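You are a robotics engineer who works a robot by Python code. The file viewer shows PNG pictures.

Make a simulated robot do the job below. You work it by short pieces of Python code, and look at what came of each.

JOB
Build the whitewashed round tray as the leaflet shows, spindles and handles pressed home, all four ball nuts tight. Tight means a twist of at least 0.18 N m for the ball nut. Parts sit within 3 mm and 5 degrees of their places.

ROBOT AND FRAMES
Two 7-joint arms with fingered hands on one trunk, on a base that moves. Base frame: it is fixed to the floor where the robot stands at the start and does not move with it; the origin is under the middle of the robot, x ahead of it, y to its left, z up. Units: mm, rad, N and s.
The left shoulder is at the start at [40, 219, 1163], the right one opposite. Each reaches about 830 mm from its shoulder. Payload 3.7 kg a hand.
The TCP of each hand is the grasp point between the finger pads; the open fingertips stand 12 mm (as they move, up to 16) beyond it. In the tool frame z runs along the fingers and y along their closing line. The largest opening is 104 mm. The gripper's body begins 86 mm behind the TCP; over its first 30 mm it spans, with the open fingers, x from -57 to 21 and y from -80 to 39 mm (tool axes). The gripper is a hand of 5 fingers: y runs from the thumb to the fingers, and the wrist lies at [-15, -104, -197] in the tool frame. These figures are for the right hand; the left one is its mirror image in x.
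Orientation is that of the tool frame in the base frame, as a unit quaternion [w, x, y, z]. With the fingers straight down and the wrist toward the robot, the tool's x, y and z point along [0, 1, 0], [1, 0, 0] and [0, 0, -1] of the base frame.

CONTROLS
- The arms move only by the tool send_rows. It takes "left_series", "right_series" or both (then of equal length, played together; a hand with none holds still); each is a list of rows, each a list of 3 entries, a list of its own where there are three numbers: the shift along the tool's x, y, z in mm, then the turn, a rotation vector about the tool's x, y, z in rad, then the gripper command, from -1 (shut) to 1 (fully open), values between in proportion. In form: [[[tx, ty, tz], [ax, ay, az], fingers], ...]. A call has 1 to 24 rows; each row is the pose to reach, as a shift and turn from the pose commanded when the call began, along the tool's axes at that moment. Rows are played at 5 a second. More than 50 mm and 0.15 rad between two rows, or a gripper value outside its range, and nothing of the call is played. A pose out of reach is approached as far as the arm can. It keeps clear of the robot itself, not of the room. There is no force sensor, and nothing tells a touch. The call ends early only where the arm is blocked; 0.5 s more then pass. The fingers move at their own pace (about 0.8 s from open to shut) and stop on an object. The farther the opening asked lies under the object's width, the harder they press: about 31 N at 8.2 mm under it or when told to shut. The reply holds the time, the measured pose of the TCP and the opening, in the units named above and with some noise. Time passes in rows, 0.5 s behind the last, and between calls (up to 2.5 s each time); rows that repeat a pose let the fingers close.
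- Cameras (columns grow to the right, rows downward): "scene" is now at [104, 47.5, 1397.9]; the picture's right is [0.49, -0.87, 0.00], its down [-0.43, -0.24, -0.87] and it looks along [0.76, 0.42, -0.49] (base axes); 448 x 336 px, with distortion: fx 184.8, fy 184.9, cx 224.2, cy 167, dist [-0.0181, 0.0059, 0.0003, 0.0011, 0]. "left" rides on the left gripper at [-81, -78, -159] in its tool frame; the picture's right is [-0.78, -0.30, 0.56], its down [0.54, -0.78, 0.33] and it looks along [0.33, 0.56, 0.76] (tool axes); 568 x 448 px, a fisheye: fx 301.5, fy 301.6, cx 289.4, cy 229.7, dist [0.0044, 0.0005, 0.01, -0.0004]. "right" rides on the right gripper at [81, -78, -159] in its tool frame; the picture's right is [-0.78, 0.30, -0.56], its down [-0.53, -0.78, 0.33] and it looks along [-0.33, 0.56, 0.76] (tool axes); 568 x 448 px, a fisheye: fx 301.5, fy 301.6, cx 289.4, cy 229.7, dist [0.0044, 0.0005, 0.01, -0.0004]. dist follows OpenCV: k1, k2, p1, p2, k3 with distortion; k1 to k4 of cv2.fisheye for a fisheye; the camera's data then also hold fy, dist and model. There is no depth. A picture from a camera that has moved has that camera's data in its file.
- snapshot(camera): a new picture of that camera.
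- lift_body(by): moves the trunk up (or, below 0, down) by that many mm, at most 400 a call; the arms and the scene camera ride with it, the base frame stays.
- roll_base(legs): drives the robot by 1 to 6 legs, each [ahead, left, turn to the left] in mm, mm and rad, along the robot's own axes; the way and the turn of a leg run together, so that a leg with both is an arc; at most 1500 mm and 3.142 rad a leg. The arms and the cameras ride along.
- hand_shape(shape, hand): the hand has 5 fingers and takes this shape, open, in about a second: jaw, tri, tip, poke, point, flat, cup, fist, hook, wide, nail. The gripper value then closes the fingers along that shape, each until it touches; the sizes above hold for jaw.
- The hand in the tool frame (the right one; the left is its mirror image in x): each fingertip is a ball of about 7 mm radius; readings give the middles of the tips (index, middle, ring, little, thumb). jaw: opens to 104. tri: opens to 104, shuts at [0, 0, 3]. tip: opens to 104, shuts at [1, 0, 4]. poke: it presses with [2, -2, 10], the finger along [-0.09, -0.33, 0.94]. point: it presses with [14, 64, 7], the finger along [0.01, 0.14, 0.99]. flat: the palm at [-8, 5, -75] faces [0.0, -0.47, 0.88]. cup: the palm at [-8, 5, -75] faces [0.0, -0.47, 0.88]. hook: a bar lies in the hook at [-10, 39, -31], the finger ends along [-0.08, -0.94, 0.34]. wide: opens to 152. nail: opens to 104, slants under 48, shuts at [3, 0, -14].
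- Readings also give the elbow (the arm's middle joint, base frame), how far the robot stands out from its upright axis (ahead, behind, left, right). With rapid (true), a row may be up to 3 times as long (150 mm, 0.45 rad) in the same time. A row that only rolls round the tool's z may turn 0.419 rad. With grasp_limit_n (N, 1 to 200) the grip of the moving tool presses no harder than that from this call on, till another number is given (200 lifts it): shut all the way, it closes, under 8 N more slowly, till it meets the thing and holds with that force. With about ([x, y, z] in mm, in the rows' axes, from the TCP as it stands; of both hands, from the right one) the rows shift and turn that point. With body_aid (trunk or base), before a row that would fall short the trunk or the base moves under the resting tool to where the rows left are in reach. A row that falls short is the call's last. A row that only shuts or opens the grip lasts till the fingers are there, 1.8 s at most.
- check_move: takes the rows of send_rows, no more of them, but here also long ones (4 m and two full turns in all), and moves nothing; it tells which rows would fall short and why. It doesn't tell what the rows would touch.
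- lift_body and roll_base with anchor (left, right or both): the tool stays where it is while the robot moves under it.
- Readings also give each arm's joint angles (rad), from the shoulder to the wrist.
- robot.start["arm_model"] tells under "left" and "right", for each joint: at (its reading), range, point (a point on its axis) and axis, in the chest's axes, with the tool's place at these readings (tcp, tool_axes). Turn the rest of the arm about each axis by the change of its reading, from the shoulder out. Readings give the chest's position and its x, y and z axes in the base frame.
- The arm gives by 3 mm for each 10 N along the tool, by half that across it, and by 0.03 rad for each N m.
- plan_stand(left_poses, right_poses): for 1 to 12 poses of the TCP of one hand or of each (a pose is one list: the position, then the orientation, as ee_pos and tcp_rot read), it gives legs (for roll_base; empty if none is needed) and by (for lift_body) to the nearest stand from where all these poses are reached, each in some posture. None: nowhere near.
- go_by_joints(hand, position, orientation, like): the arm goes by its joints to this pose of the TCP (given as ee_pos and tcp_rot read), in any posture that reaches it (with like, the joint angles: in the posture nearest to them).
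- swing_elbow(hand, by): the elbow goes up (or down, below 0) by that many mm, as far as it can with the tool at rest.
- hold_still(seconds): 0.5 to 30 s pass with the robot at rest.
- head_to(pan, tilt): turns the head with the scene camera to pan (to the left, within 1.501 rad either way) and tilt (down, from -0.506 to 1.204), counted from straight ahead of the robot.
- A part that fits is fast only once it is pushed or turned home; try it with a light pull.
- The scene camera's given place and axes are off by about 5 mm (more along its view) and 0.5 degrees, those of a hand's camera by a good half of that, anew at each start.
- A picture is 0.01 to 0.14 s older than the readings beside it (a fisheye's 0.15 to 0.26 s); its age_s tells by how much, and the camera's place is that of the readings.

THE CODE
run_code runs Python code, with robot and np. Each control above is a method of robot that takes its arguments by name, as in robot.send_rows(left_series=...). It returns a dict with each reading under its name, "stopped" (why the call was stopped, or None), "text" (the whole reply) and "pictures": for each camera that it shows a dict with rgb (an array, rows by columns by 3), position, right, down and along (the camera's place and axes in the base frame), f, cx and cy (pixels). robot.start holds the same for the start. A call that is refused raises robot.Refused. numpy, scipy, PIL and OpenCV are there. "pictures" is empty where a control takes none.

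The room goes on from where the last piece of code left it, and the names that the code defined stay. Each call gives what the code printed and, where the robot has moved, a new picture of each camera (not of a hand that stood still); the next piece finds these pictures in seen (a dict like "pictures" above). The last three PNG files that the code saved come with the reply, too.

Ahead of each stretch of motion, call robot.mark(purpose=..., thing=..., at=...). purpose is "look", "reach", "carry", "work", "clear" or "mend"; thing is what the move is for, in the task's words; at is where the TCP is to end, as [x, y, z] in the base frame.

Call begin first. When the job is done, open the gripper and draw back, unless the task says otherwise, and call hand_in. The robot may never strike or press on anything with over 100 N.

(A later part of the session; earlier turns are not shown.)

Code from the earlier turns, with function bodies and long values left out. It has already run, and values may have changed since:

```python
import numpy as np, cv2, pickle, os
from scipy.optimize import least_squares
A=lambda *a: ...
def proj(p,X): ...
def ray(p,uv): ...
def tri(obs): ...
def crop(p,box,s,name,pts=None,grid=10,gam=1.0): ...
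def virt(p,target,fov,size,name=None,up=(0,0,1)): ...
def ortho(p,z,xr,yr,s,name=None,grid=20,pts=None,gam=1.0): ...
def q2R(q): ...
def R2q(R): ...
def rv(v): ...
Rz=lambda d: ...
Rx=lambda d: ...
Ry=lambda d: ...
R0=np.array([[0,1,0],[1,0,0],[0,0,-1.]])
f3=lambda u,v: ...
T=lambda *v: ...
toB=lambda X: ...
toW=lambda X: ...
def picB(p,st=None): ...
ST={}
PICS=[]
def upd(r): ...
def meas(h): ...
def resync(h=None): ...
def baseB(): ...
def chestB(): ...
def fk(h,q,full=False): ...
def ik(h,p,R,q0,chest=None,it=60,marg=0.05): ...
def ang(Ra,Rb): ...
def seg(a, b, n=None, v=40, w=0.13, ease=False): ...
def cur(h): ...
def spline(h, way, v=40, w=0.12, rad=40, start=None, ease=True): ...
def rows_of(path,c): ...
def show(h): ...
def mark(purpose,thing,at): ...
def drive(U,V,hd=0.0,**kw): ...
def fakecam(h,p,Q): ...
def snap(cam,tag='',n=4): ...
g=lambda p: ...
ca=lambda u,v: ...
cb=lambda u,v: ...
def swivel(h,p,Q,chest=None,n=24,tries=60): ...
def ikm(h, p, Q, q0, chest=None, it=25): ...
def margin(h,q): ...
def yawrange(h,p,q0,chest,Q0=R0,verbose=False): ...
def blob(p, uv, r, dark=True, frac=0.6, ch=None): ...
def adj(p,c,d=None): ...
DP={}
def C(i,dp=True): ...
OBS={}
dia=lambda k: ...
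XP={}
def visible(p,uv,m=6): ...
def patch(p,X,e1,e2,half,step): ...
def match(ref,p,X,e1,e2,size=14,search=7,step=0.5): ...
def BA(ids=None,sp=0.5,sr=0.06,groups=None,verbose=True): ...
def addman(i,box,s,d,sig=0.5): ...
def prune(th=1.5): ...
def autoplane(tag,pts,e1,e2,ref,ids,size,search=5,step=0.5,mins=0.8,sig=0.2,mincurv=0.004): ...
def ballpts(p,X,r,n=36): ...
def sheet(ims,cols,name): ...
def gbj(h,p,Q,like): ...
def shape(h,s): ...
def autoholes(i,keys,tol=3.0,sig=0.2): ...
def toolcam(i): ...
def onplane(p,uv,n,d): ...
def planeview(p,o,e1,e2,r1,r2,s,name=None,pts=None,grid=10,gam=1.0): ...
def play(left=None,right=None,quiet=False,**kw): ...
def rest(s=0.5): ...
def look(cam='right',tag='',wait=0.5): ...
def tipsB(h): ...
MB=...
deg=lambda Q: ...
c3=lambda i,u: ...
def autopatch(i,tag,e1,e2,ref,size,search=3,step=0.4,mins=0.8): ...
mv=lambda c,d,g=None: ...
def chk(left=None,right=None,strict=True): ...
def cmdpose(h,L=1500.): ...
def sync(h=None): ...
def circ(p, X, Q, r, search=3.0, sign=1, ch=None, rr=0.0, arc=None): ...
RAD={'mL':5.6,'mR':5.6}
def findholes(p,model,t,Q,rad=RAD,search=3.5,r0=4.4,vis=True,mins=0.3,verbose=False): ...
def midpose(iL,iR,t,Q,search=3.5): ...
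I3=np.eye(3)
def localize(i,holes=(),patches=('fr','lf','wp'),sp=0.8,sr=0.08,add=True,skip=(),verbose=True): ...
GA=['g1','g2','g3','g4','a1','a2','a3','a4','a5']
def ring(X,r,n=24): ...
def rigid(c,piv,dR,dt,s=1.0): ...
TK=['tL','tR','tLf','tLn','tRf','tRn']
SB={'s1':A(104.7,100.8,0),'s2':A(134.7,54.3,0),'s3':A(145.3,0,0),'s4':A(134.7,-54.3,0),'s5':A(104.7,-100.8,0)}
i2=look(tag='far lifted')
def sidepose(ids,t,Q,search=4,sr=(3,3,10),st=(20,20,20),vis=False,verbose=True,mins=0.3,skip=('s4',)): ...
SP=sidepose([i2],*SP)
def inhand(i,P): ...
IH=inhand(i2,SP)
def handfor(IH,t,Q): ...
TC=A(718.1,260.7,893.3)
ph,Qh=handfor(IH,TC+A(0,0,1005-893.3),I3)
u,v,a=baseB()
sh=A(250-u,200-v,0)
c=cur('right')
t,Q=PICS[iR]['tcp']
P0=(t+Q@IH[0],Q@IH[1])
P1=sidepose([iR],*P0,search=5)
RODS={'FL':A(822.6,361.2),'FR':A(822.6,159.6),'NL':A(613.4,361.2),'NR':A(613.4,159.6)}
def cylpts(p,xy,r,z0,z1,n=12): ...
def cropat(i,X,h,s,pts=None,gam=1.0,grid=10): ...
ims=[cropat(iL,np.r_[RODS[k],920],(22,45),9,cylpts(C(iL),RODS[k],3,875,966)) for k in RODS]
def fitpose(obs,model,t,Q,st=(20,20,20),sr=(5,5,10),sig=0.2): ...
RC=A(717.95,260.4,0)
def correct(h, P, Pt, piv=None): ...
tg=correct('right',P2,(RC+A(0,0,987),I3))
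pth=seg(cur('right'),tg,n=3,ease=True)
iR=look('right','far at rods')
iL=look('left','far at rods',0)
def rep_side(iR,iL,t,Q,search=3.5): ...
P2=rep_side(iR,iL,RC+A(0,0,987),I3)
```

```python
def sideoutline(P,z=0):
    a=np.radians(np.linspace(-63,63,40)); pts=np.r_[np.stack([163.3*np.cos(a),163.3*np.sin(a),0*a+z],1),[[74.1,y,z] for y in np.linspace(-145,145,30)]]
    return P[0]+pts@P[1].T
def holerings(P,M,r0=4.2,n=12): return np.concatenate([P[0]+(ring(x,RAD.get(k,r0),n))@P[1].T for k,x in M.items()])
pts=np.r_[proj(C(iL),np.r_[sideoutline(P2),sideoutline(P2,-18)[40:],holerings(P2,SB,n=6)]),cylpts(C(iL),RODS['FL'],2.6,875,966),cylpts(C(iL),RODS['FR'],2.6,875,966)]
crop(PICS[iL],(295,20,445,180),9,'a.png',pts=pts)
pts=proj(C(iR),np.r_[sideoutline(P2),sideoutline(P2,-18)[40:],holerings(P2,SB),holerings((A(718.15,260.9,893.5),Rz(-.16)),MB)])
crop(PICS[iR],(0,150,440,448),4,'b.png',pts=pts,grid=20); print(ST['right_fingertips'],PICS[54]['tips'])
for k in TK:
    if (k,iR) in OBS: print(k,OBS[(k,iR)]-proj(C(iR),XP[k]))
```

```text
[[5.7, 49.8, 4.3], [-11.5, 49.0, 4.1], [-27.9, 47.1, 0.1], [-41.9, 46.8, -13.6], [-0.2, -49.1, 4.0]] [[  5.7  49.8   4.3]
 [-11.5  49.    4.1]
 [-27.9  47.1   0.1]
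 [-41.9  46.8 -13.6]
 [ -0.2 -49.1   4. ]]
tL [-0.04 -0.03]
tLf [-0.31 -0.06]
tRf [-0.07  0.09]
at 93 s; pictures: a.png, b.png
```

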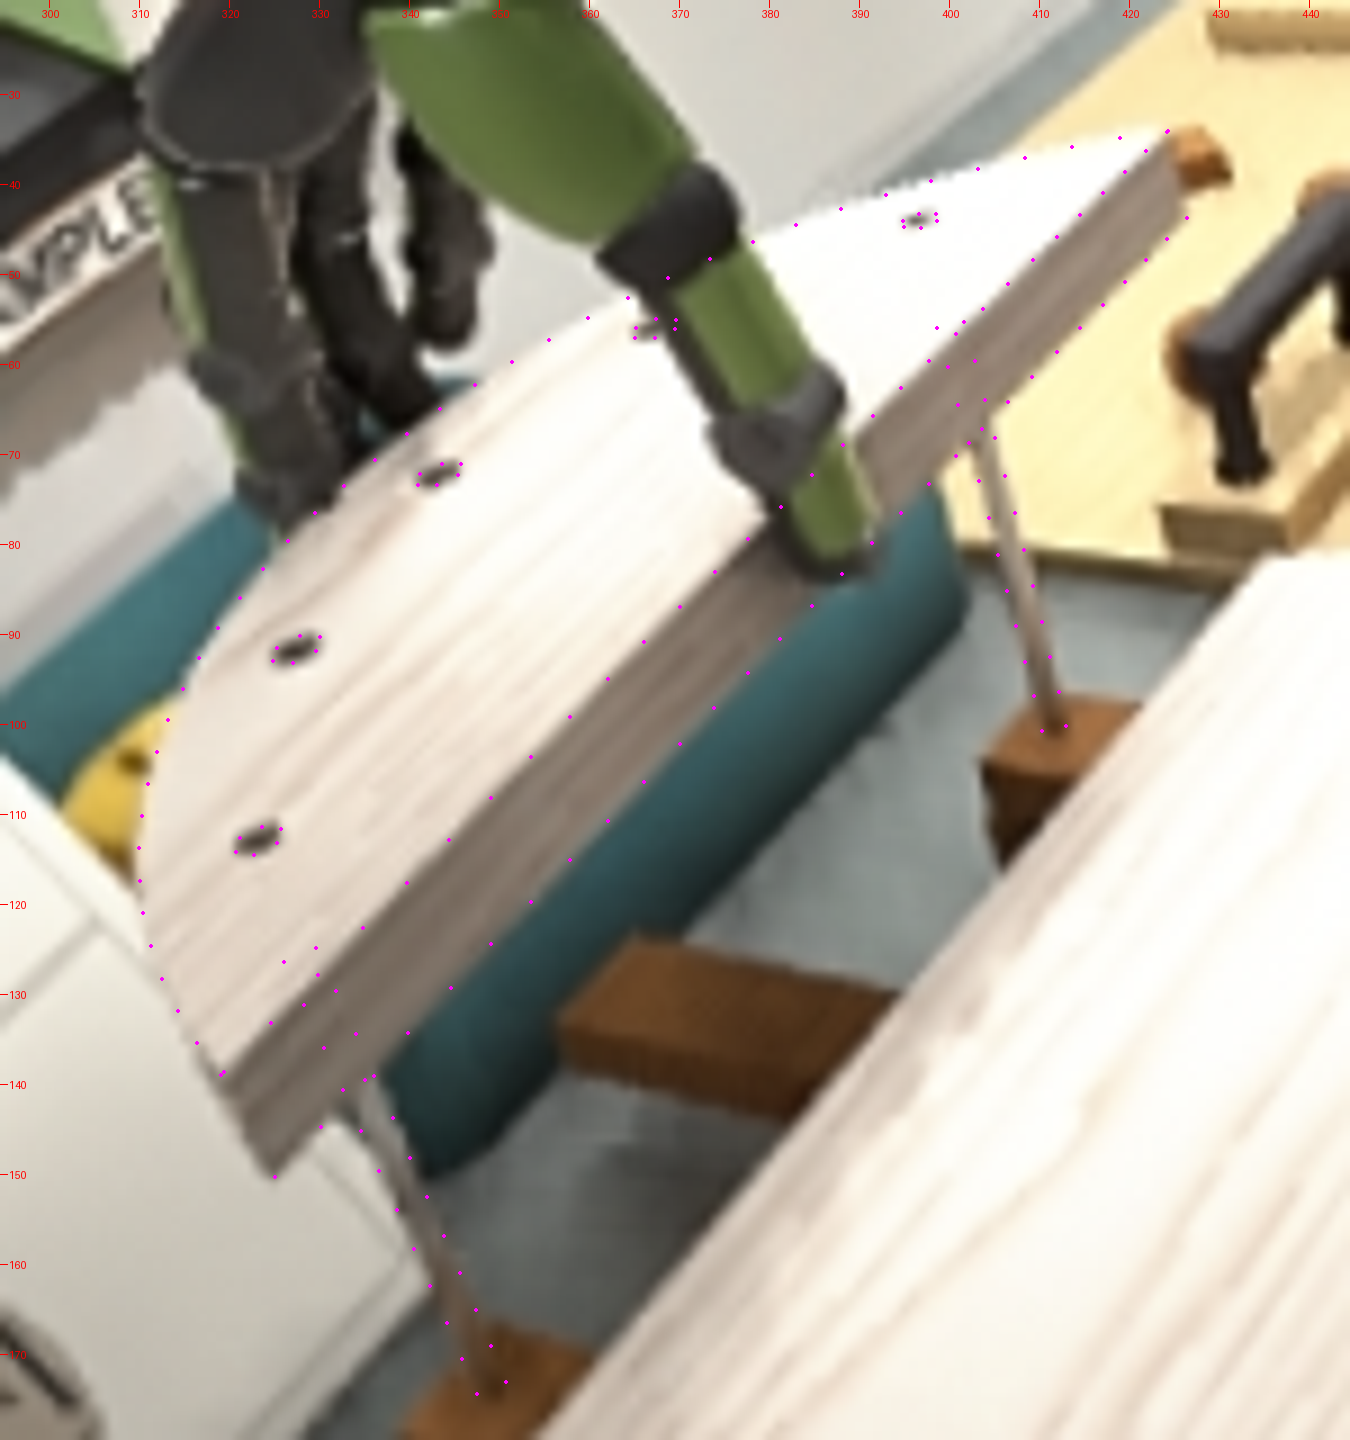

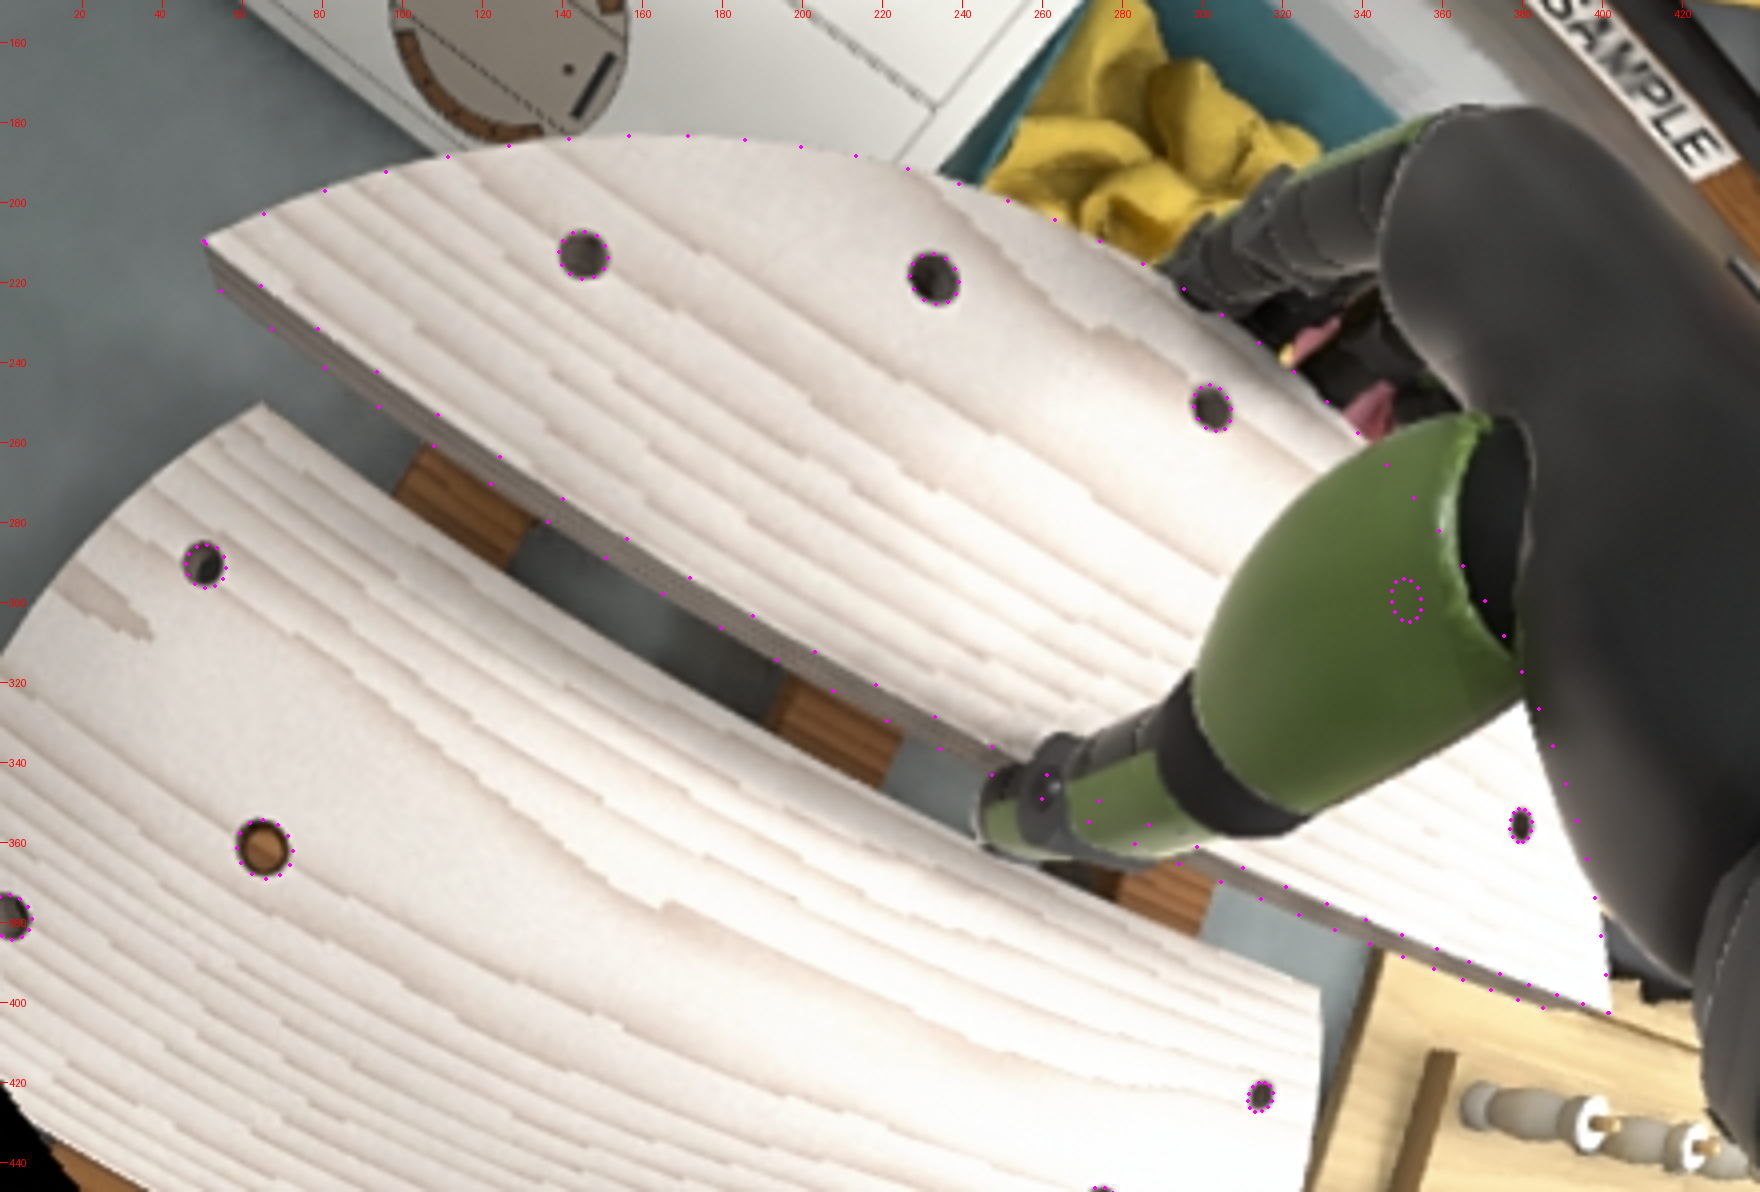

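```python
def holeerr(P,rods): return [ (P[0]+P[1]@(SB[k]-A(0,0,18)))[:2]-RODS[r] for k,r in zip(('s1','s5'),rods)]
tg=correct('right',P2,(RC+A(0,0,986),I3)); mark('carry','far side board',tg[0]); play(right=[tg])
iR=look('right','far at rods'); iL=look('left','far at rods',0)
P2=rep_side(iR,iL,RC+A(0,0,986),I3); e=holeerr(P2,('FL','FR')); print(e)
if max(np.linalg.norm(x) for x in e)<0.9:
    tg=correct('right',P2,(RC+A(0,0,P2[0][2]),I3))
    play(right=[mv(tg,(0,0,-1)),mv(tg,(0,0,-4)),mv(tg,(0,0,-8)),mv(tg,(0,0,-12))])
    iR=look('right','far on rods'); iL=look('left','far on rods',0)
    P2=rep_side(iR,iL,RC+A(0,0,976),I3,6)
```

```text
right t=94.1 at [835.74 264.89 983.9 ] err [-1.29 -0.14 -0.1 ] rot [ 0.   -0.02 -0.04] open 88.8 q [ 1.73 -0.03 -1.32  1.11  1.03 -1.58  1.05]
pic 58 right far at rods
pic 59 left far at rods
loc 58 22 med 0.16 max 2.57 [-0.54 -0.15  0.22  0.07 -0.03 -0.04] ['tL', 'tLf', 'tRf']
loc 59 33 med 0.06 max 2.26 [-0.63  0.23 -0.33 -0.08 -0.04 -0.04] ['g3', 'g4', 'tL', 'tR', 'tLf', 'tLn', 'tRf']
[['s1', 's2', 's3', 's5']] grip centre [837.23 260.22 986.26] rot [-0.12 -0.06  0.18] res 0.19 sd [0.23 0.09 0.45 0.34 0.61 0.17]
[['s1', 's2', 's3', 's5'], ['s1', 's2', 's4']] grip centre [837.31 260.22 986.08] rot [-0.15 -0.2  -0.08] res 0.75 sd [0.12 0.09 0.16 0.11 0.34 0.07]
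bottom holes [array([822.94, 360.94, 968.04]), array([823.56, 159.34, 968.45])] [-0.12 -0.06  0.18]
bottom holes [array([823.23, 360.91, 967.55]), array([823.55, 159.32, 968.49])] [-0.27 -0.25  0.09]
[array([ 0.63, -0.29]), array([ 0.95, -0.28])]
at 95 s; pictures: scene
```

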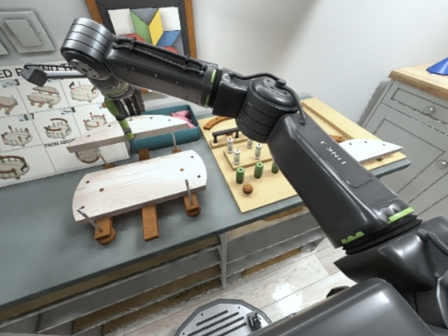

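```python
tg=correct('right',P2,(RC+A(0.1,0,P2[0][2]),I3))
mark('carry','far side board',tg[0]+A(0,0,-12))
play(right=[mv(tg,(0,0,-0.5)),mv(tg,(0,0,-3)),mv(tg,(0,0,-7)),mv(tg,(0,0,-12))])
iR=look('right','far on rods'); iL=look('left','far on rods',0)
P2=rep_side(iR,iL,RC+A(0,0,975),I3,6)
crop(PICS[iR],(0,150,440,448),3,'b.png',grid=20);
```

```text
right t=96.2 at [835.82 265.39 970.9 ] err [-0.65  0.17 -0.6 ] rot [-0.11  0.11  0.05] open 91.2 q [ 1.73 -0.01 -1.38  1.13  1.06 -1.54  1.08]
pic 60 right far on rods
pic 61 left far on rods
loc 60 19 med 0.20 max 2.91 [-1.06 -0.26 -1.05  0.03 -0.06 -0.05] ['tL', 'tLf', 'tRf']
loc 61 34 med 0.05 max 2.28 [-0.66  0.08 -0.35 -0.07 -0.03 -0.03] ['g3', 'g4', 'tL', 'tR', 'tLf', 'tLn', 'tRf']
[['s1', 's2', 's3', 's5']] grip centre [836.49 260.03 973.1 ] rot [-1.28  1.22  0.01] res 0.17 sd [0.21 0.09 0.44 0.34 0.58 0.16]
[['s1', 's2', 's3', 's5'], ['s4', 's5']] grip centre [836.48 260.01 973.05] rot [0.08 0.15 0.  ] res 0.52 sd [0.22 0.09 0.45 0.34 0.58 0.15]
bottom holes [array([822.07, 360.4 , 953.15]), array([822.16, 158.85, 957.65])] [-1.28  1.22  0.01]
bottom holes [array([822.  , 360.41, 953.29]), array([822.12, 158.85, 957.51])] [-1.2   1.36  0.02]
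at 97 s; pictures: scene, right, b.png
```

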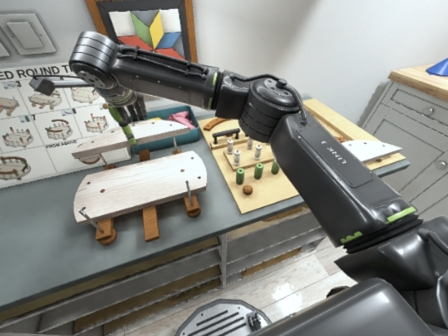

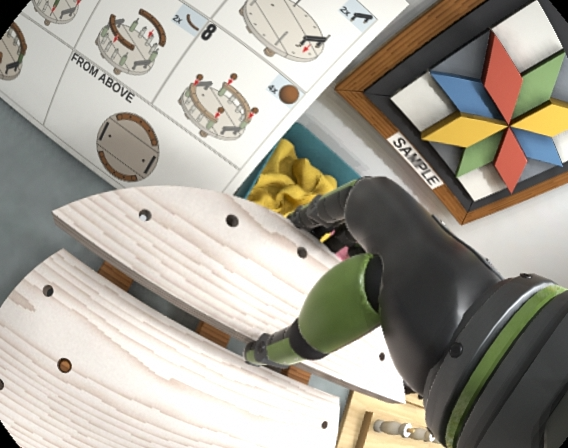

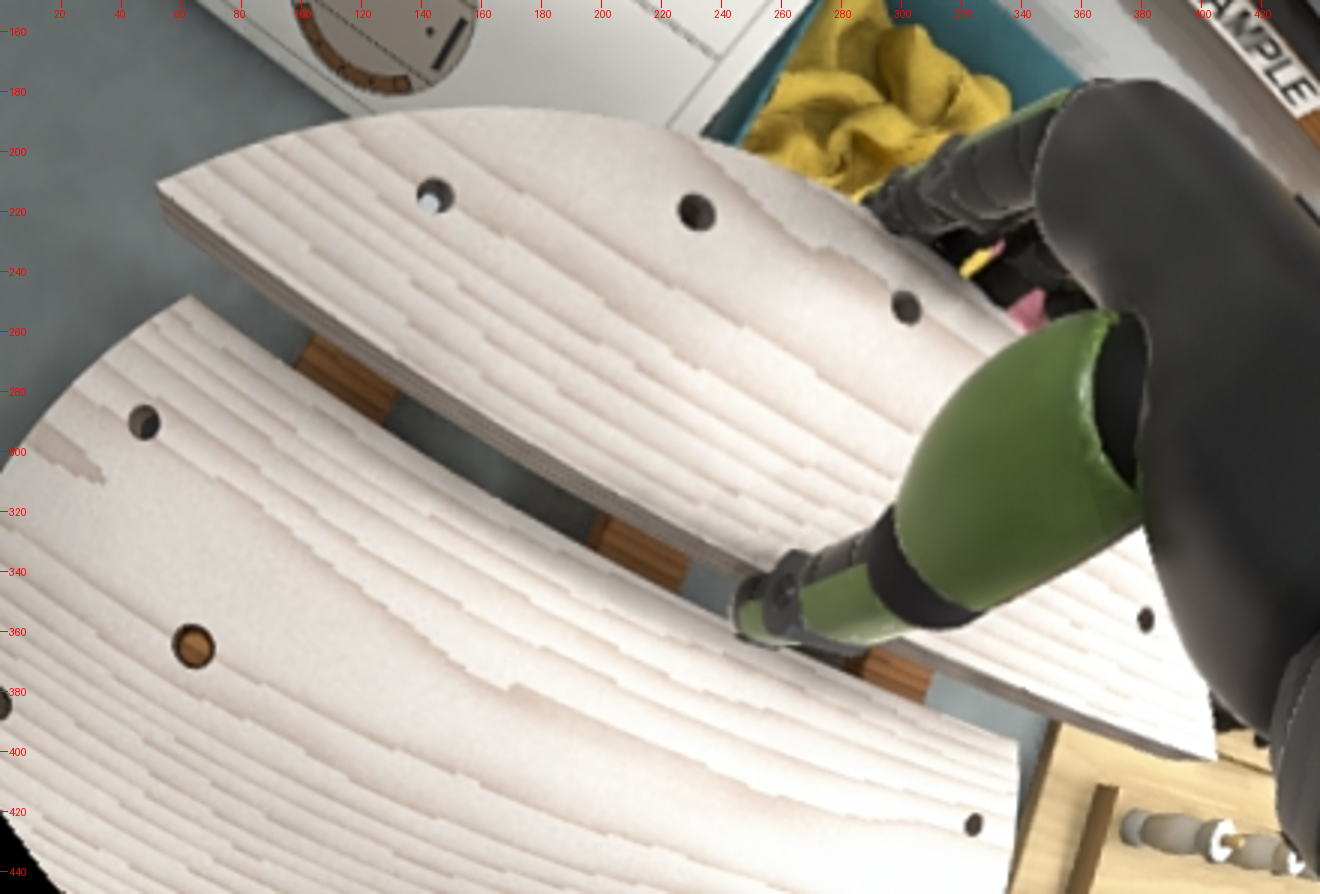

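```python
c=cur('right'); tg=rigid(c,c[0],Rx(0.6)@Ry(-0.6),A(0.3,0.6,-3))
end=(np.r_[tg[0][:2],907.0],tg[1],-1.0)
pth=[tg]+seg(tg,end,n=6,ease=True)
chk(right=pth); mark('carry','far side board',end[0]); play(right=pth)
iR=look('right','far low',0); iL=look('left','far low',0)
P2=rep_side(iR,iL,RC+A(0,0,910),I3,6)
assert abs(deg(P2[1])[0])<3.5 and (P2[0]+P2[1]@A(118,0,0))[2]<914
c=cur('right'); mark('clear','far side board',c[0]+A(0,0,20))
play(right=[mv(c,(0,0,0),0.85),mv(c,(0,0,2),1),mv(c,(0,0,20),1)])
iR=look('right','far done'); iL=look('left','far done',0)
P2=rep_side(iR,iL,RC+A(0,0,893.4),I3,4)
```

```text
right t=98.4 at [836.1  265.83 909.  ] err [-0.67  0.01  2.  ] rot [ 0.04 -0.16  0.06] open 91.3 q [ 1.61  0.02 -1.43  1.23  0.97 -1.47  1.17]
pic 62 right far low
pic 63 left far low
loc 62 12 med 0.20 max 2.33 [-1.22  1.58 -0.95  0.01 -0.    0.03] ['tL', 'tLf', 'tRf']
loc 63 35 med 0.06 max 2.22 [-0.4   0.05 -0.45 -0.06 -0.01 -0.05] ['g3', 'g4', 'tL', 'tR', 'tLf', 'tLn', 'tRf', 'tRn']
[['s1', 's2', 's3', 's5']] grip centre [836.87 260.41 911.59] rot [-0.12  0.91  0.2 ] res 0.08 sd [0.22 0.09 0.43 0.33 0.56 0.17]
[['s1', 's2', 's3', 's5'], ['s1', 's3', 's4', 's5']] grip centre [836.78 260.4  911.81] rot [0.17 0.38 0.1 ] res 0.99 sd [0.13 0.09 0.2  0.14 0.34 0.08]
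bottom holes [array([822.24, 361.12, 893.61]), array([822.93, 159.53, 894.02])] [-0.12  0.91  0.2 ]
bottom holes [array([821.85, 361.14, 894.23]), array([822.9 , 159.55, 894.03])] [0.05 1.28 0.3 ]
right t=100.6 at [836.79 267.92 927.7 ] err [0.02 2.1  0.7 ] rot [0.   0.09 0.06] open 94.8 q [ 1.68  0.01 -1.44  1.2   1.03 -1.48  1.15]
pic 64 right far done
pic 65 left far done
loc 64 14 med 0.21 max 2.54 [-0.87  0.09 -1.22  0.02 -0.04 -0.06] ['tL', 'tLf', 'tRf']
loc 65 34 med 0.05 max 2.25 [-0.74  0.1  -0.39 -0.07 -0.04 -0.03] ['g3', 'g4', 'tL', 'tR', 'tLf', 'tLn', 'tRf']
Traceback (most recent call last):
  File "code50", line 12, in <module>
    P2=rep_side(iR,iL,RC+A(0,0,893.4),I3,4)
  File "code46", line 26, in rep_side
    P1=sidepose([iR],t,Q,search=search); P2=sidepose([iR,iL],*P1,search=2.0)
  File "code44", line 5, in sidepose
    t2,Q2,e,sd=fitpose(obs,M,t+Q@piv,Q,st=st,sr=sr)
               ~~~~~~~^^^^^^^^^^^^^^^^^^^^^^^^^^^^^
  File "code46", line 15, in fitpose
    return t+s.x[:3],rv(np.radians(s.x[3:]))@Q,e.max(),sd
                                               ~~~~~^^
ValueError: zero-size array to reduction operation maximum which has no identity
at 106 s; pictures: scene, right
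```

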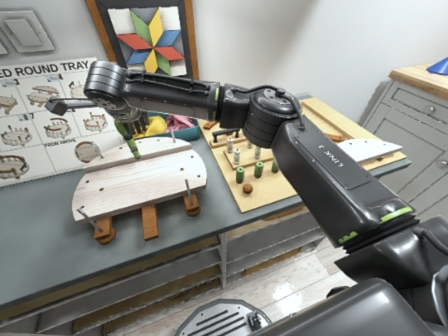

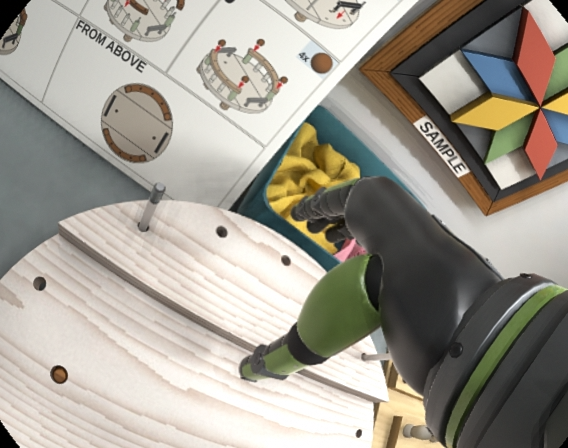

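```python
iR=look('right','far stuck',0); iL=look('left','far stuck',0)
P2=rep_side(iR,iL,RC+A(0,0,911),I3,4); print(P2)
crop(PICS[iL],(310,50,520,250),7,'a.png')
crop(PICS[iR],(0,170,400,448),4,'b.png',grid=20)
ortho(C(51),893.5,(630,810),(80,440),4,'c.png',gam=1.5,grid=10);
```

```text
pic 66 right far stuck
pic 67 left far stuck
loc 66 14 med 0.20 max 2.53 [-0.88  0.1  -1.31  0.02 -0.04 -0.05] ['tL', 'tLf', 'tRf']
loc 67 33 med 0.05 max 2.26 [-0.72  0.06 -0.43 -0.07 -0.04 -0.03] ['g3', 'g4', 'tL', 'tR', 'tLf', 'tLn']
[['s1', 's2', 's3', 's5']] grip centre [837.41 260.42 908.63] rot [-0.18  5.01 -0.17] res 0.12 sd [0.27 0.1  0.6  0.44 0.62 0.22]
[['s1', 's2', 's3', 's5'], ['s1', 's2', 's3', 's5']] grip centre [837.27 260.41 908.91] rot [0.17 0.29 0.11] res 0.32 sd [0.13 0.09 0.21 0.14 0.37 0.08]
bottom holes [array([822.16, 361.2 , 891.59]), array([821.61, 159.61, 892.25])] [-0.18  5.01 -0.17]
bottom holes [array([821.76, 361.22, 892.25]), array([821.58, 159.62, 892.3 ])] [-0.01  5.3  -0.05]
(array([719.08, 260.52, 919.87]), array([[ 1.  ,  0.  ,  0.09],
       [-0.  ,  1.  ,  0.  ],
       [-0.09, -0.  ,  1.  ]]))
at 112 s; pictures: a.png, b.png, c.png
```

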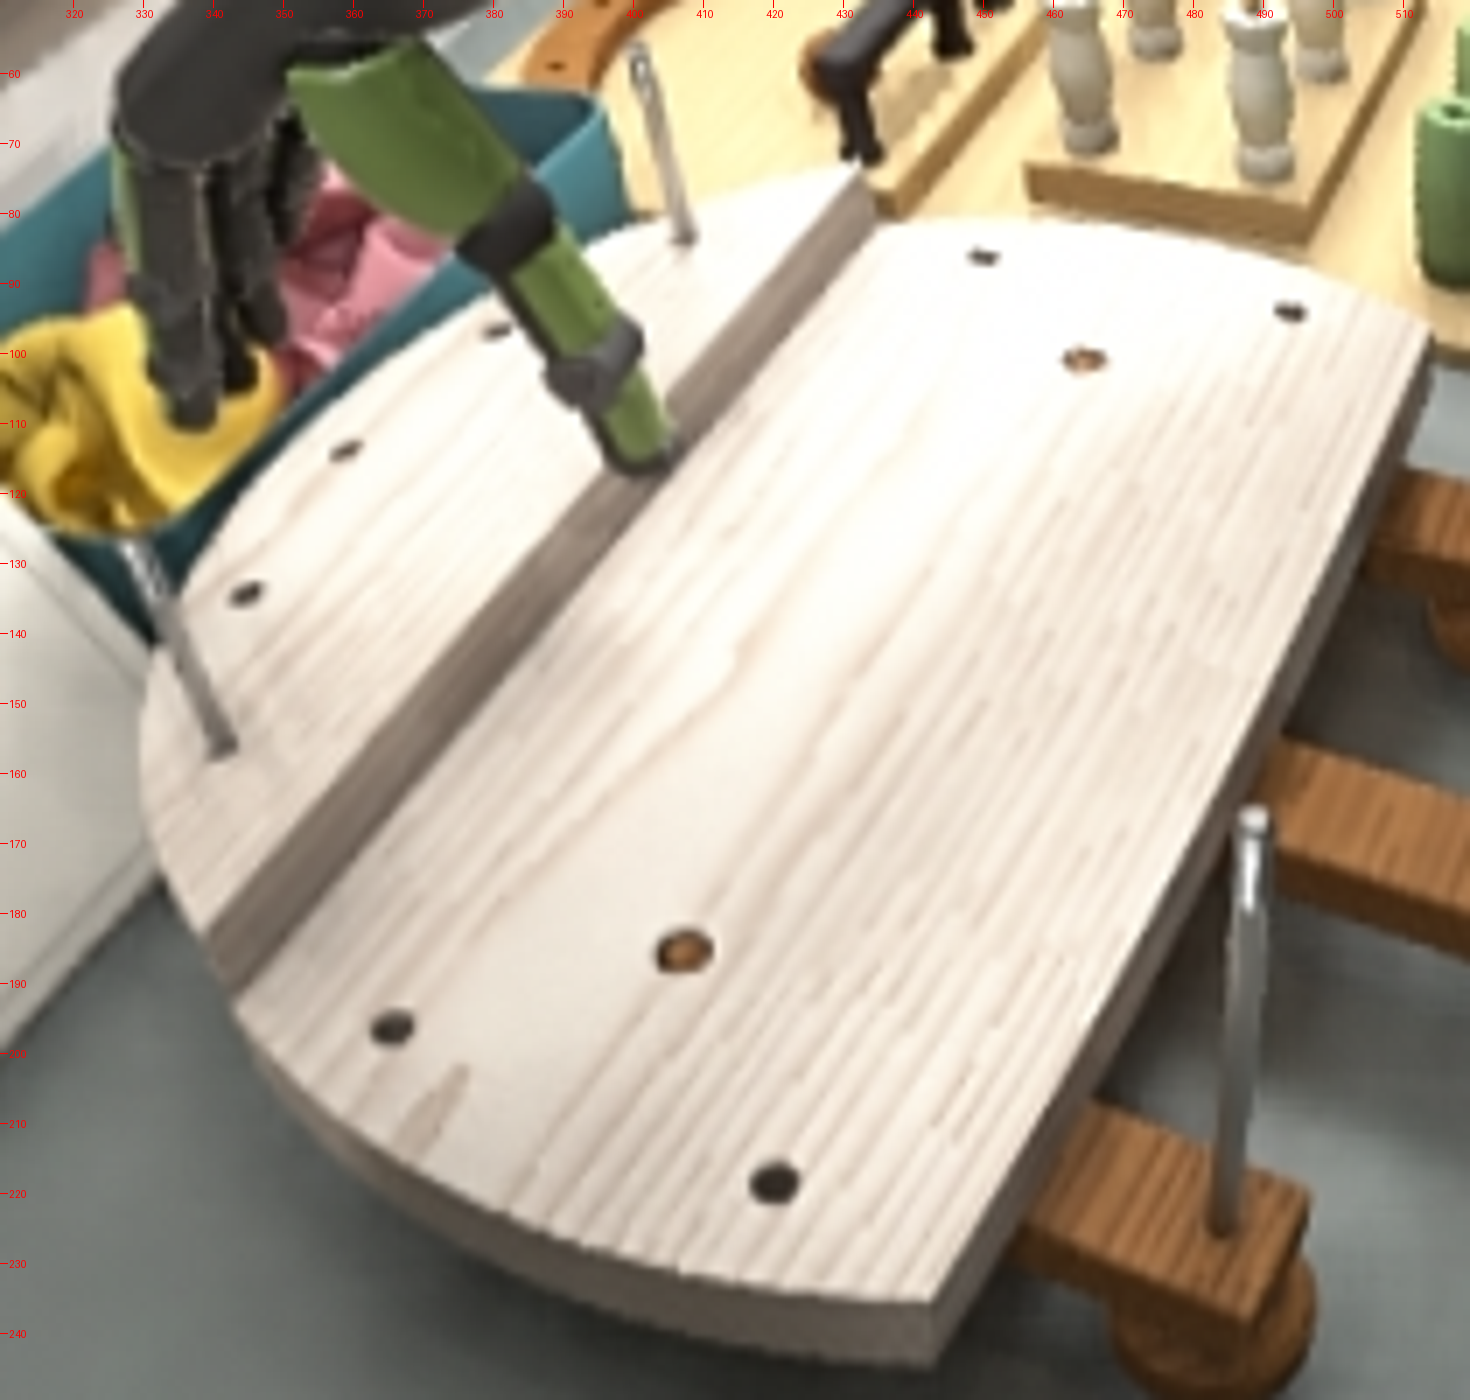

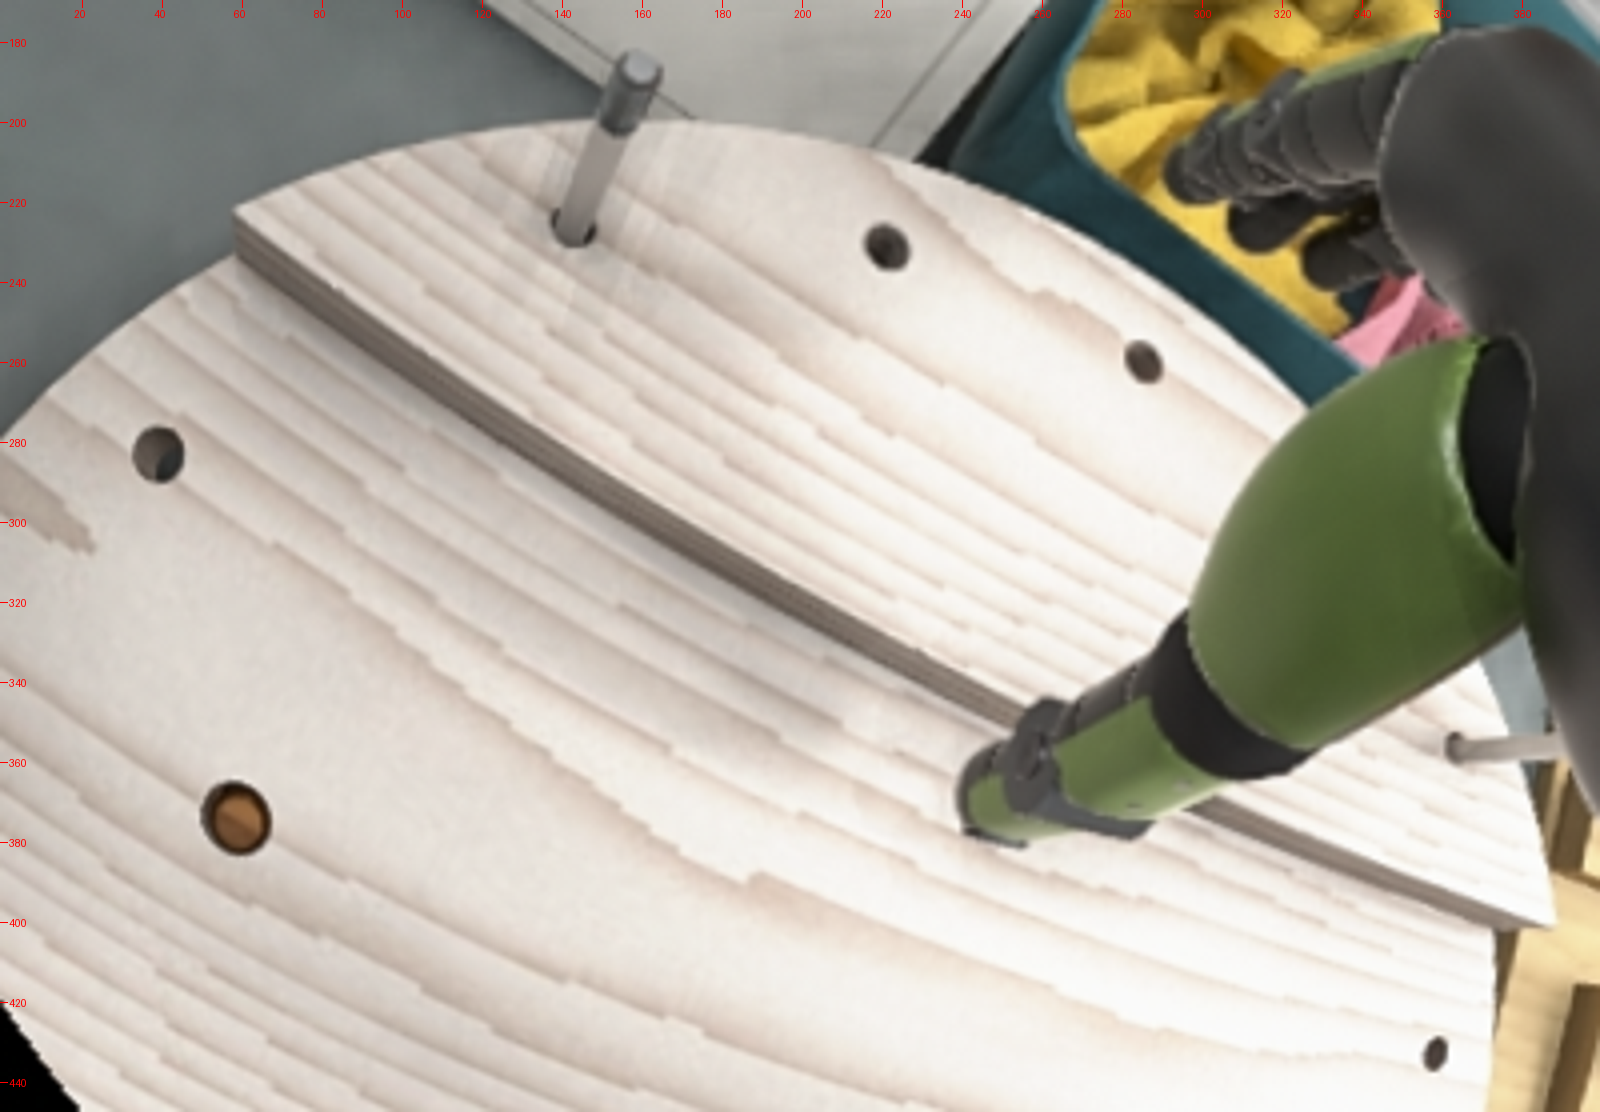

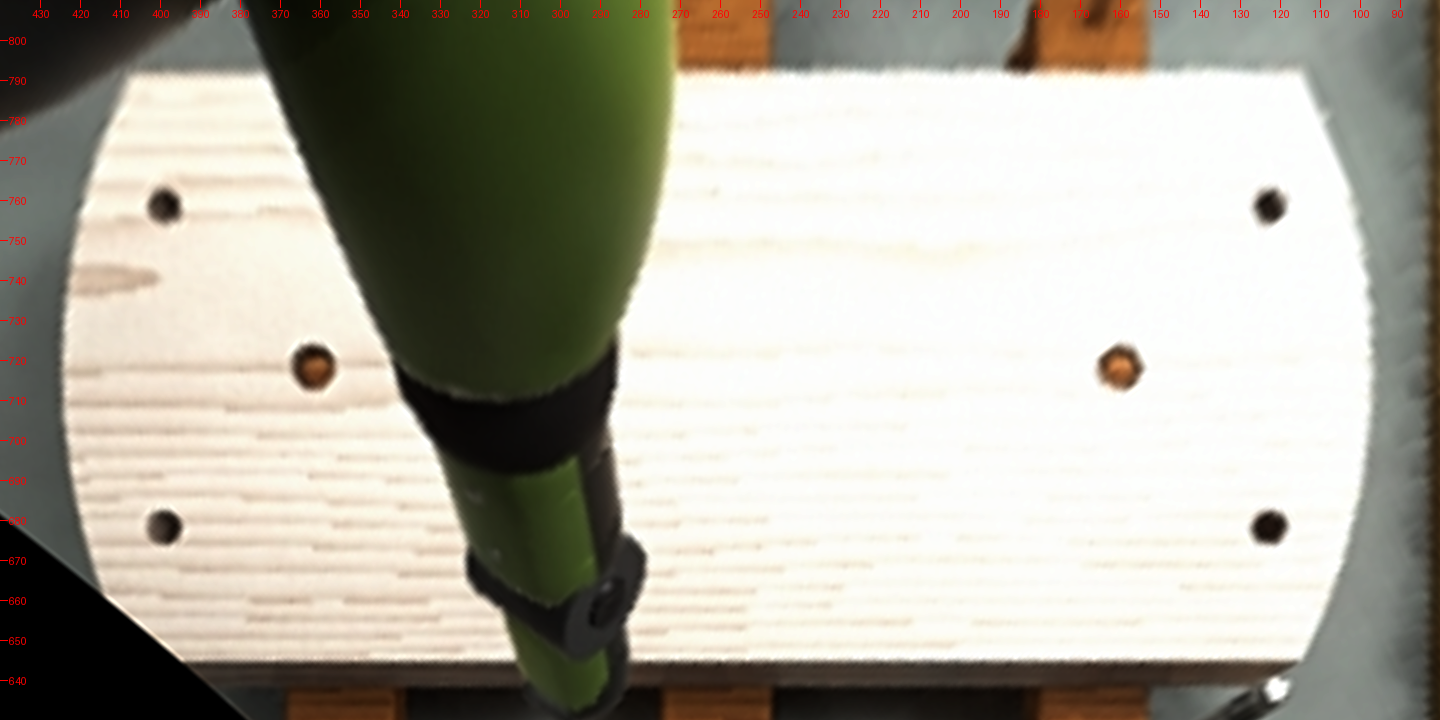

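```python
Qg=P2[1]@R0; pg=P2[0]+P2[1]@A(118.7,1.5,-1.0); print(pg)
c=cur('right'); pth=[(pg+A(0,0,9),Ry(3)@R0,1),(pg,Qg,1),(pg,Qg,-1)]
chk(right=pth); mark('mend','far side board',pg); play(right=pth)
iR=look('right','regrip'); iL=look('left','regrip',0)
P3=rep_side(iR,iL,*P2)
tg=correct('right',P3,(RC+A(1.6,0,912.5),Ry(-0.5)))
pth=seg(cur('right'),tg,n=3); mark('mend','far side board',tg[0]); play(right=pth)
iR=look('right','levelled'); iL=look('left','levelled',0)
P3=rep_side(iR,iL,RC+A(1,0,912),I3); print(tipsB('right'))
```

```text
[837.18 261.91 907.91]
right t=116.0 at [836.49 261.82 908.4 ] err [-0.69 -0.09  0.49] rot [ 0.01 -0.02  0.18] open 87.5 q [ 1.64 -0.   -1.43  1.13  1.07 -1.48  1.11]
pic 68 right regrip
pic 69 left regrip
loc 68 11 med 0.26 max 2.30 [-0.14  0.94 -0.96  0.03 -0.05 -0.02] ['tL', 'tLf', 'tRf']
loc 69 36 med 0.05 max 2.29 [-0.99 -0.19 -0.14 -0.04 -0.05 -0.03] ['g1', 'g2', 'g3', 'g4', 'tL', 'tLf', 'tLn', 'tRf', 'tRn']
[['s1', 's2', 's3', 's5']] grip centre [837.3  260.49 908.99] rot [-0.1  -0.28 -0.04] res 0.03 sd [0.17 0.09 0.42 0.33 0.55 0.13]
[['s1', 's2', 's3', 's5'], ['s1', 's5']] grip centre [837.3  260.5  909.02] rot [-0.03  0.06 -0.01] res 0.11 sd [0.11 0.08 0.2  0.13 0.36 0.07]
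bottom holes [array([821.94, 361.28, 892.09]), array([821.63, 159.68, 892.48])] [-0.11  5.02 -0.09]
bottom holes [array([821.93, 361.29, 892.09]), array([821.59, 159.69, 892.58])] [-0.13  5.08 -0.11]
right t=117.5 at [835.94 262.35 912.3 ] err [-2.29  0.54 -0.12] rot [-0.02  0.35  0.29] open 87.6 q [ 1.64  0.03 -1.45  1.23  1.   -1.46  1.19]
pic 70 right levelled
pic 71 left levelled
loc 70 11 med 0.25 max 2.02 [-1.36  1.03 -0.46  0.05  0.01  0.03] ['tL', 'tLf', 'tRf']
loc 71 36 med 0.07 max 2.28 [-0.95 -0.01 -0.3  -0.06 -0.04 -0.01] ['g3', 'g4', 'a2', 'tL', 'tR', 'tLf', 'tLn', 'tRf', 'tRn']
[['s1', 's2', 's3', 's5']] grip centre [837.81 261.31 911.  ] rot [-0.39 -0.28 -0.26] res 0.08 sd [0.2  0.09 0.39 0.32 0.55 0.16]
outlier s4 2.0; [['s1', 's2', 's3', 's5'], ['s1', 's4', 's5']] grip centre [837.58 261.27 911.43] rot [0.36 0.45 0.18] res 0.26 sd [0.14 0.09 0.22 0.14 0.39 0.09]
bottom holes [array([824.35, 362.05, 892.24]), array([823.44, 160.46, 893.62])] [-0.39 -0.28 -0.26]
bottom holes [array([823.67, 362.09, 893.42]), array([823.38, 160.49, 893.53])] [-0.03  0.17 -0.08]
[[887.45 268.35 907.  ]
 [887.06 251.25 908.45]
 [885.06 235.62 910.9 ]
 [885.59 219.87 927.45]
 [788.89 262.05 909.21]]
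at 118 s; pictures: scene, right
```

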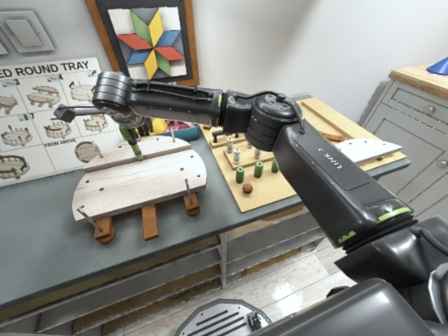

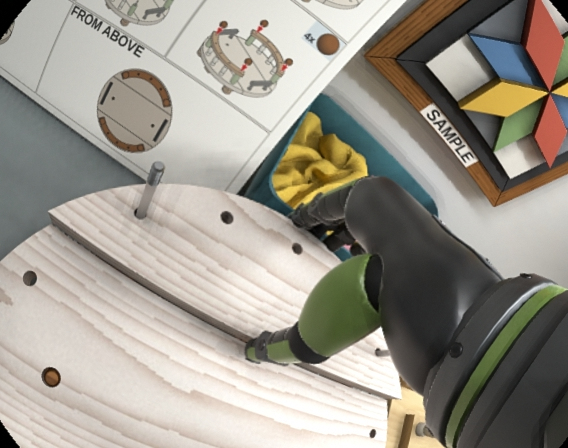

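```python
c=cur('right'); mark('mend','far side board',c[0]+A(0,0,-7))
play(right=[mv(c,(0,-0.4,-2)),mv(c,(0,-0.4,-5)),mv(c,(-0.3,-0.4,-7))])
iR=look('right','edge in'); iL=look('left','edge in',0)
P3=rep_side(iR,iL,RC+A(1,0,905),I3,5); zt=[(P3[0]+P3[1]@A(74,y,-18))[2] for y in (140,-140)]; print(zt)
assert max(zt)<891.5
c=cur('right'); mark('clear','far side board',c[0]+A(0,0,20))
play(right=[mv(c,(0,0,0),0.85),mv(c,(-1,0,2),1),mv(c,(-1,0,20),1)])
iR=look('right','far done'); iL=look('left','far done',0)
P2=rep_side(iR,iL,RC+A(0,0,893.4),I3,4)
```

```text
right t=118.9 at [834.29 260.84 906.  ] err [-3.64 -0.57  0.58] rot [0.14 0.32 0.13] open 87.7 q [ 1.63  0.04 -1.45  1.24  0.99 -1.46  1.2 ]
pic 72 right edge in
pic 73 left edge in
loc 72 11 med 0.24 max 2.18 [-0.22 -0.02 -0.06  0.02  0.04  0.11] ['tL', 'tLf', 'tRf']
loc 73 33 med 0.06 max 2.20 [-0.79 -0.02 -0.44 -0.07 -0.03 -0.01] ['g3', 'g4', 'tL', 'tR', 'tLf', 'tLn']
[['s1', 's2', 's3', 's5']] grip centre [837.48 260.47 905.31] rot [ 0.76 -0.28 -0.13] res 0.12 sd [0.22 0.09 0.42 0.33 0.57 0.17]
[['s1', 's2', 's3', 's5'], ['s1', 's4', 's5']] grip centre [837.33 260.47 905.63] rot [0.13 0.19 0.06] res 0.86 sd [0.13 0.08 0.22 0.14 0.4  0.08]
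bottom holes [array([823.79, 361.53, 888.59]), array([823.35, 159.95, 885.9 ])] [ 0.76 -0.28 -0.13]
bottom holes [array([823.47, 361.55, 889.18]), array([823.25, 159.98, 886.04])] [ 0.89 -0.1  -0.07]
[np.float64(889.7371267358864), np.float64(885.3722762394573)]
right t=121.8 at [835.88 261.09 923.1 ] err [-1.05 -0.32 -2.32] rot [ 0.2   0.23 -0.12] open 102.4 q [ 1.66  0.03 -1.43  1.23  1.   -1.48  1.18]
pic 74 right far done
pic 75 left far done
loc 74 14 med 0.42 max 2.52 [-0.98  0.6  -0.21  0.01 -0.07  0.01] ['tL', 'tLf', 'tRf']
loc 75 35 med 0.07 max 2.27 [-0.52  0.09 -0.43 -0.08 -0.04 -0.04] ['g3', 'g4', 'tL', 'tR', 'tLf', 'tLn', 'tRf', 'tRn']
[['s1', 's2', 's3', 's5']] grip centre [836.63 260.14 893.79] rot [ 0.07  0.44 -0.12] res 0.08 sd [0.23 0.1  0.53 0.42 0.7  0.18]
[['s1', 's2', 's3', 's5'], ['s1', 's2', 's4', 's5']] grip centre [836.64 260.12 893.75] rot [-0.03  0.17  0.01] res 0.28 sd [0.12 0.09 0.21 0.14 0.42 0.08]
bottom holes [array([822.69, 360.99, 876.02]), array([822.28, 159.39, 875.78])] [ 0.07  0.44 -0.12]
bottom holes [array([822.64, 360.95, 875.96]), array([822.27, 159.35, 875.83])] [ 0.04  0.61 -0.1 ]
at 122 s; pictures: scene, right
```

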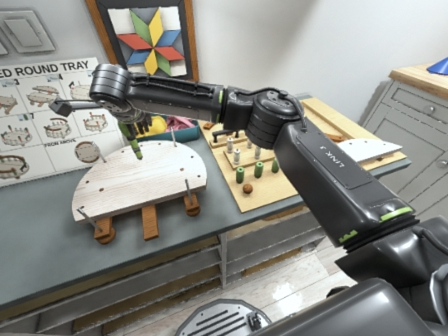

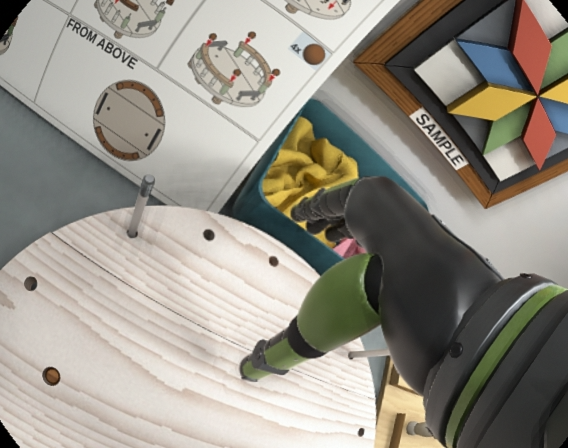

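```python
for k,x in SB.items(): XP['F'+k[1]]=P2[0]+P2[1]@x; RAD['F'+k[1]]=RAD[k]
FARP=P2
c=cur('right')
pg=A(629,-376,881.3)
appr=spline('right',[((830,255,995),R0),((700,-100,1000),R0),((629,-376,950),R0)],v=45)
dn=spline('right',[(pg,R0)],start=appr[-1],v=25)
Q180=Rz(180)@R0
def turnpath(start,pts,yaws,n):
    # pts: positions, yaws: degrees (may pass 180), spread over n rows
    P=np.array([start[0]]+[A(p) for p in pts]); Y=np.array(yaws,float); cost=np.r_[0,np.cumsum(np.maximum(np.linalg.norm(np.diff(P,axis=0),axis=1)/42,np.abs(np.radians(np.diff(Y)))/0.13))]
    n=n or int(np.ceil(cost[-1]))+1; wt=np.ones(n); wt[[0,-1]]=.5; o=[]
    for s in np.cumsum(wt)/wt.sum()*cost[-1]:
        hw=min(1,s,cost[-1]-s); ss=s+np.linspace(-hw,hw,7)
        o.append((np.array([np.interp(ss,cost,P[:,k]).mean() for k in range(3)]),Rz(np.interp(ss,cost,Y).mean()-Y[0])@start[1],start[2]))
    return o
carry=turnpath((pg,R0,-1),[(629,-376,1000),(640,-60,1008),(599,258,1005)],[0,5,95,180],None)
print(len(appr),len(dn),len(carry))
chk(right=appr[::4]+[appr[-1],dn[-1]]+carry[::2]+[carry[-1],mv(carry[-1],(0,0,-100))],strict=False)
```

```text
18 4 28
check: every row is in reach
at 122 s; pictures: scene
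```

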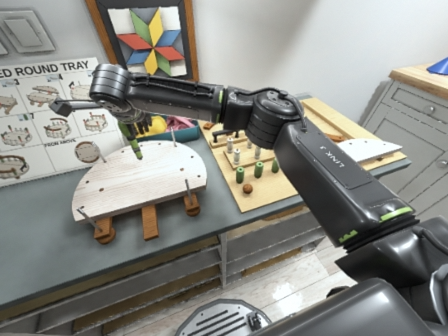

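```python
mark('reach','near side board',pg); play(right=appr)
iR=look('right','over near'); 
NP=sidepose([iR],A(510.3,-378.1,882.8),I3,sr=(.1,.1,5),st=(9,9,.5),vis=True,skip=())
print(tipsB('right'), toB(ST['right_elbow']))
crop(PICS[iR],(0,0,440,448),3,'b.png',grid=20);
```

```text
right t=127.1 at [ 630.28 -374.44  950.4 ] err [1.28 1.56 0.4 ] rot [-0.06  0.09  0.1 ] open 102.4 q [ 1.54  1.75 -1.21  1.65  1.66 -1.26 -0.1 ]
pic 76 right over near
[['s1', 's2', 's3']] grip centre [ 629.96 -379.14  882.42] rot [-0.    0.01  0.18] res 0.13 sd [0.23 0.12 0.43 0.1  0.1  0.13]
[[ 688.82 -367.98  947.5 ]
 [ 688.75 -384.98  947.01]
 [ 690.58 -403.18  949.53]
 [ 686.64 -417.96  969.86]
 [ 570.64 -375.18  949.3 ]] [ 250.63 -343.54 1051.4 ]
at 128 s; pictures: scene, right, b.png
```

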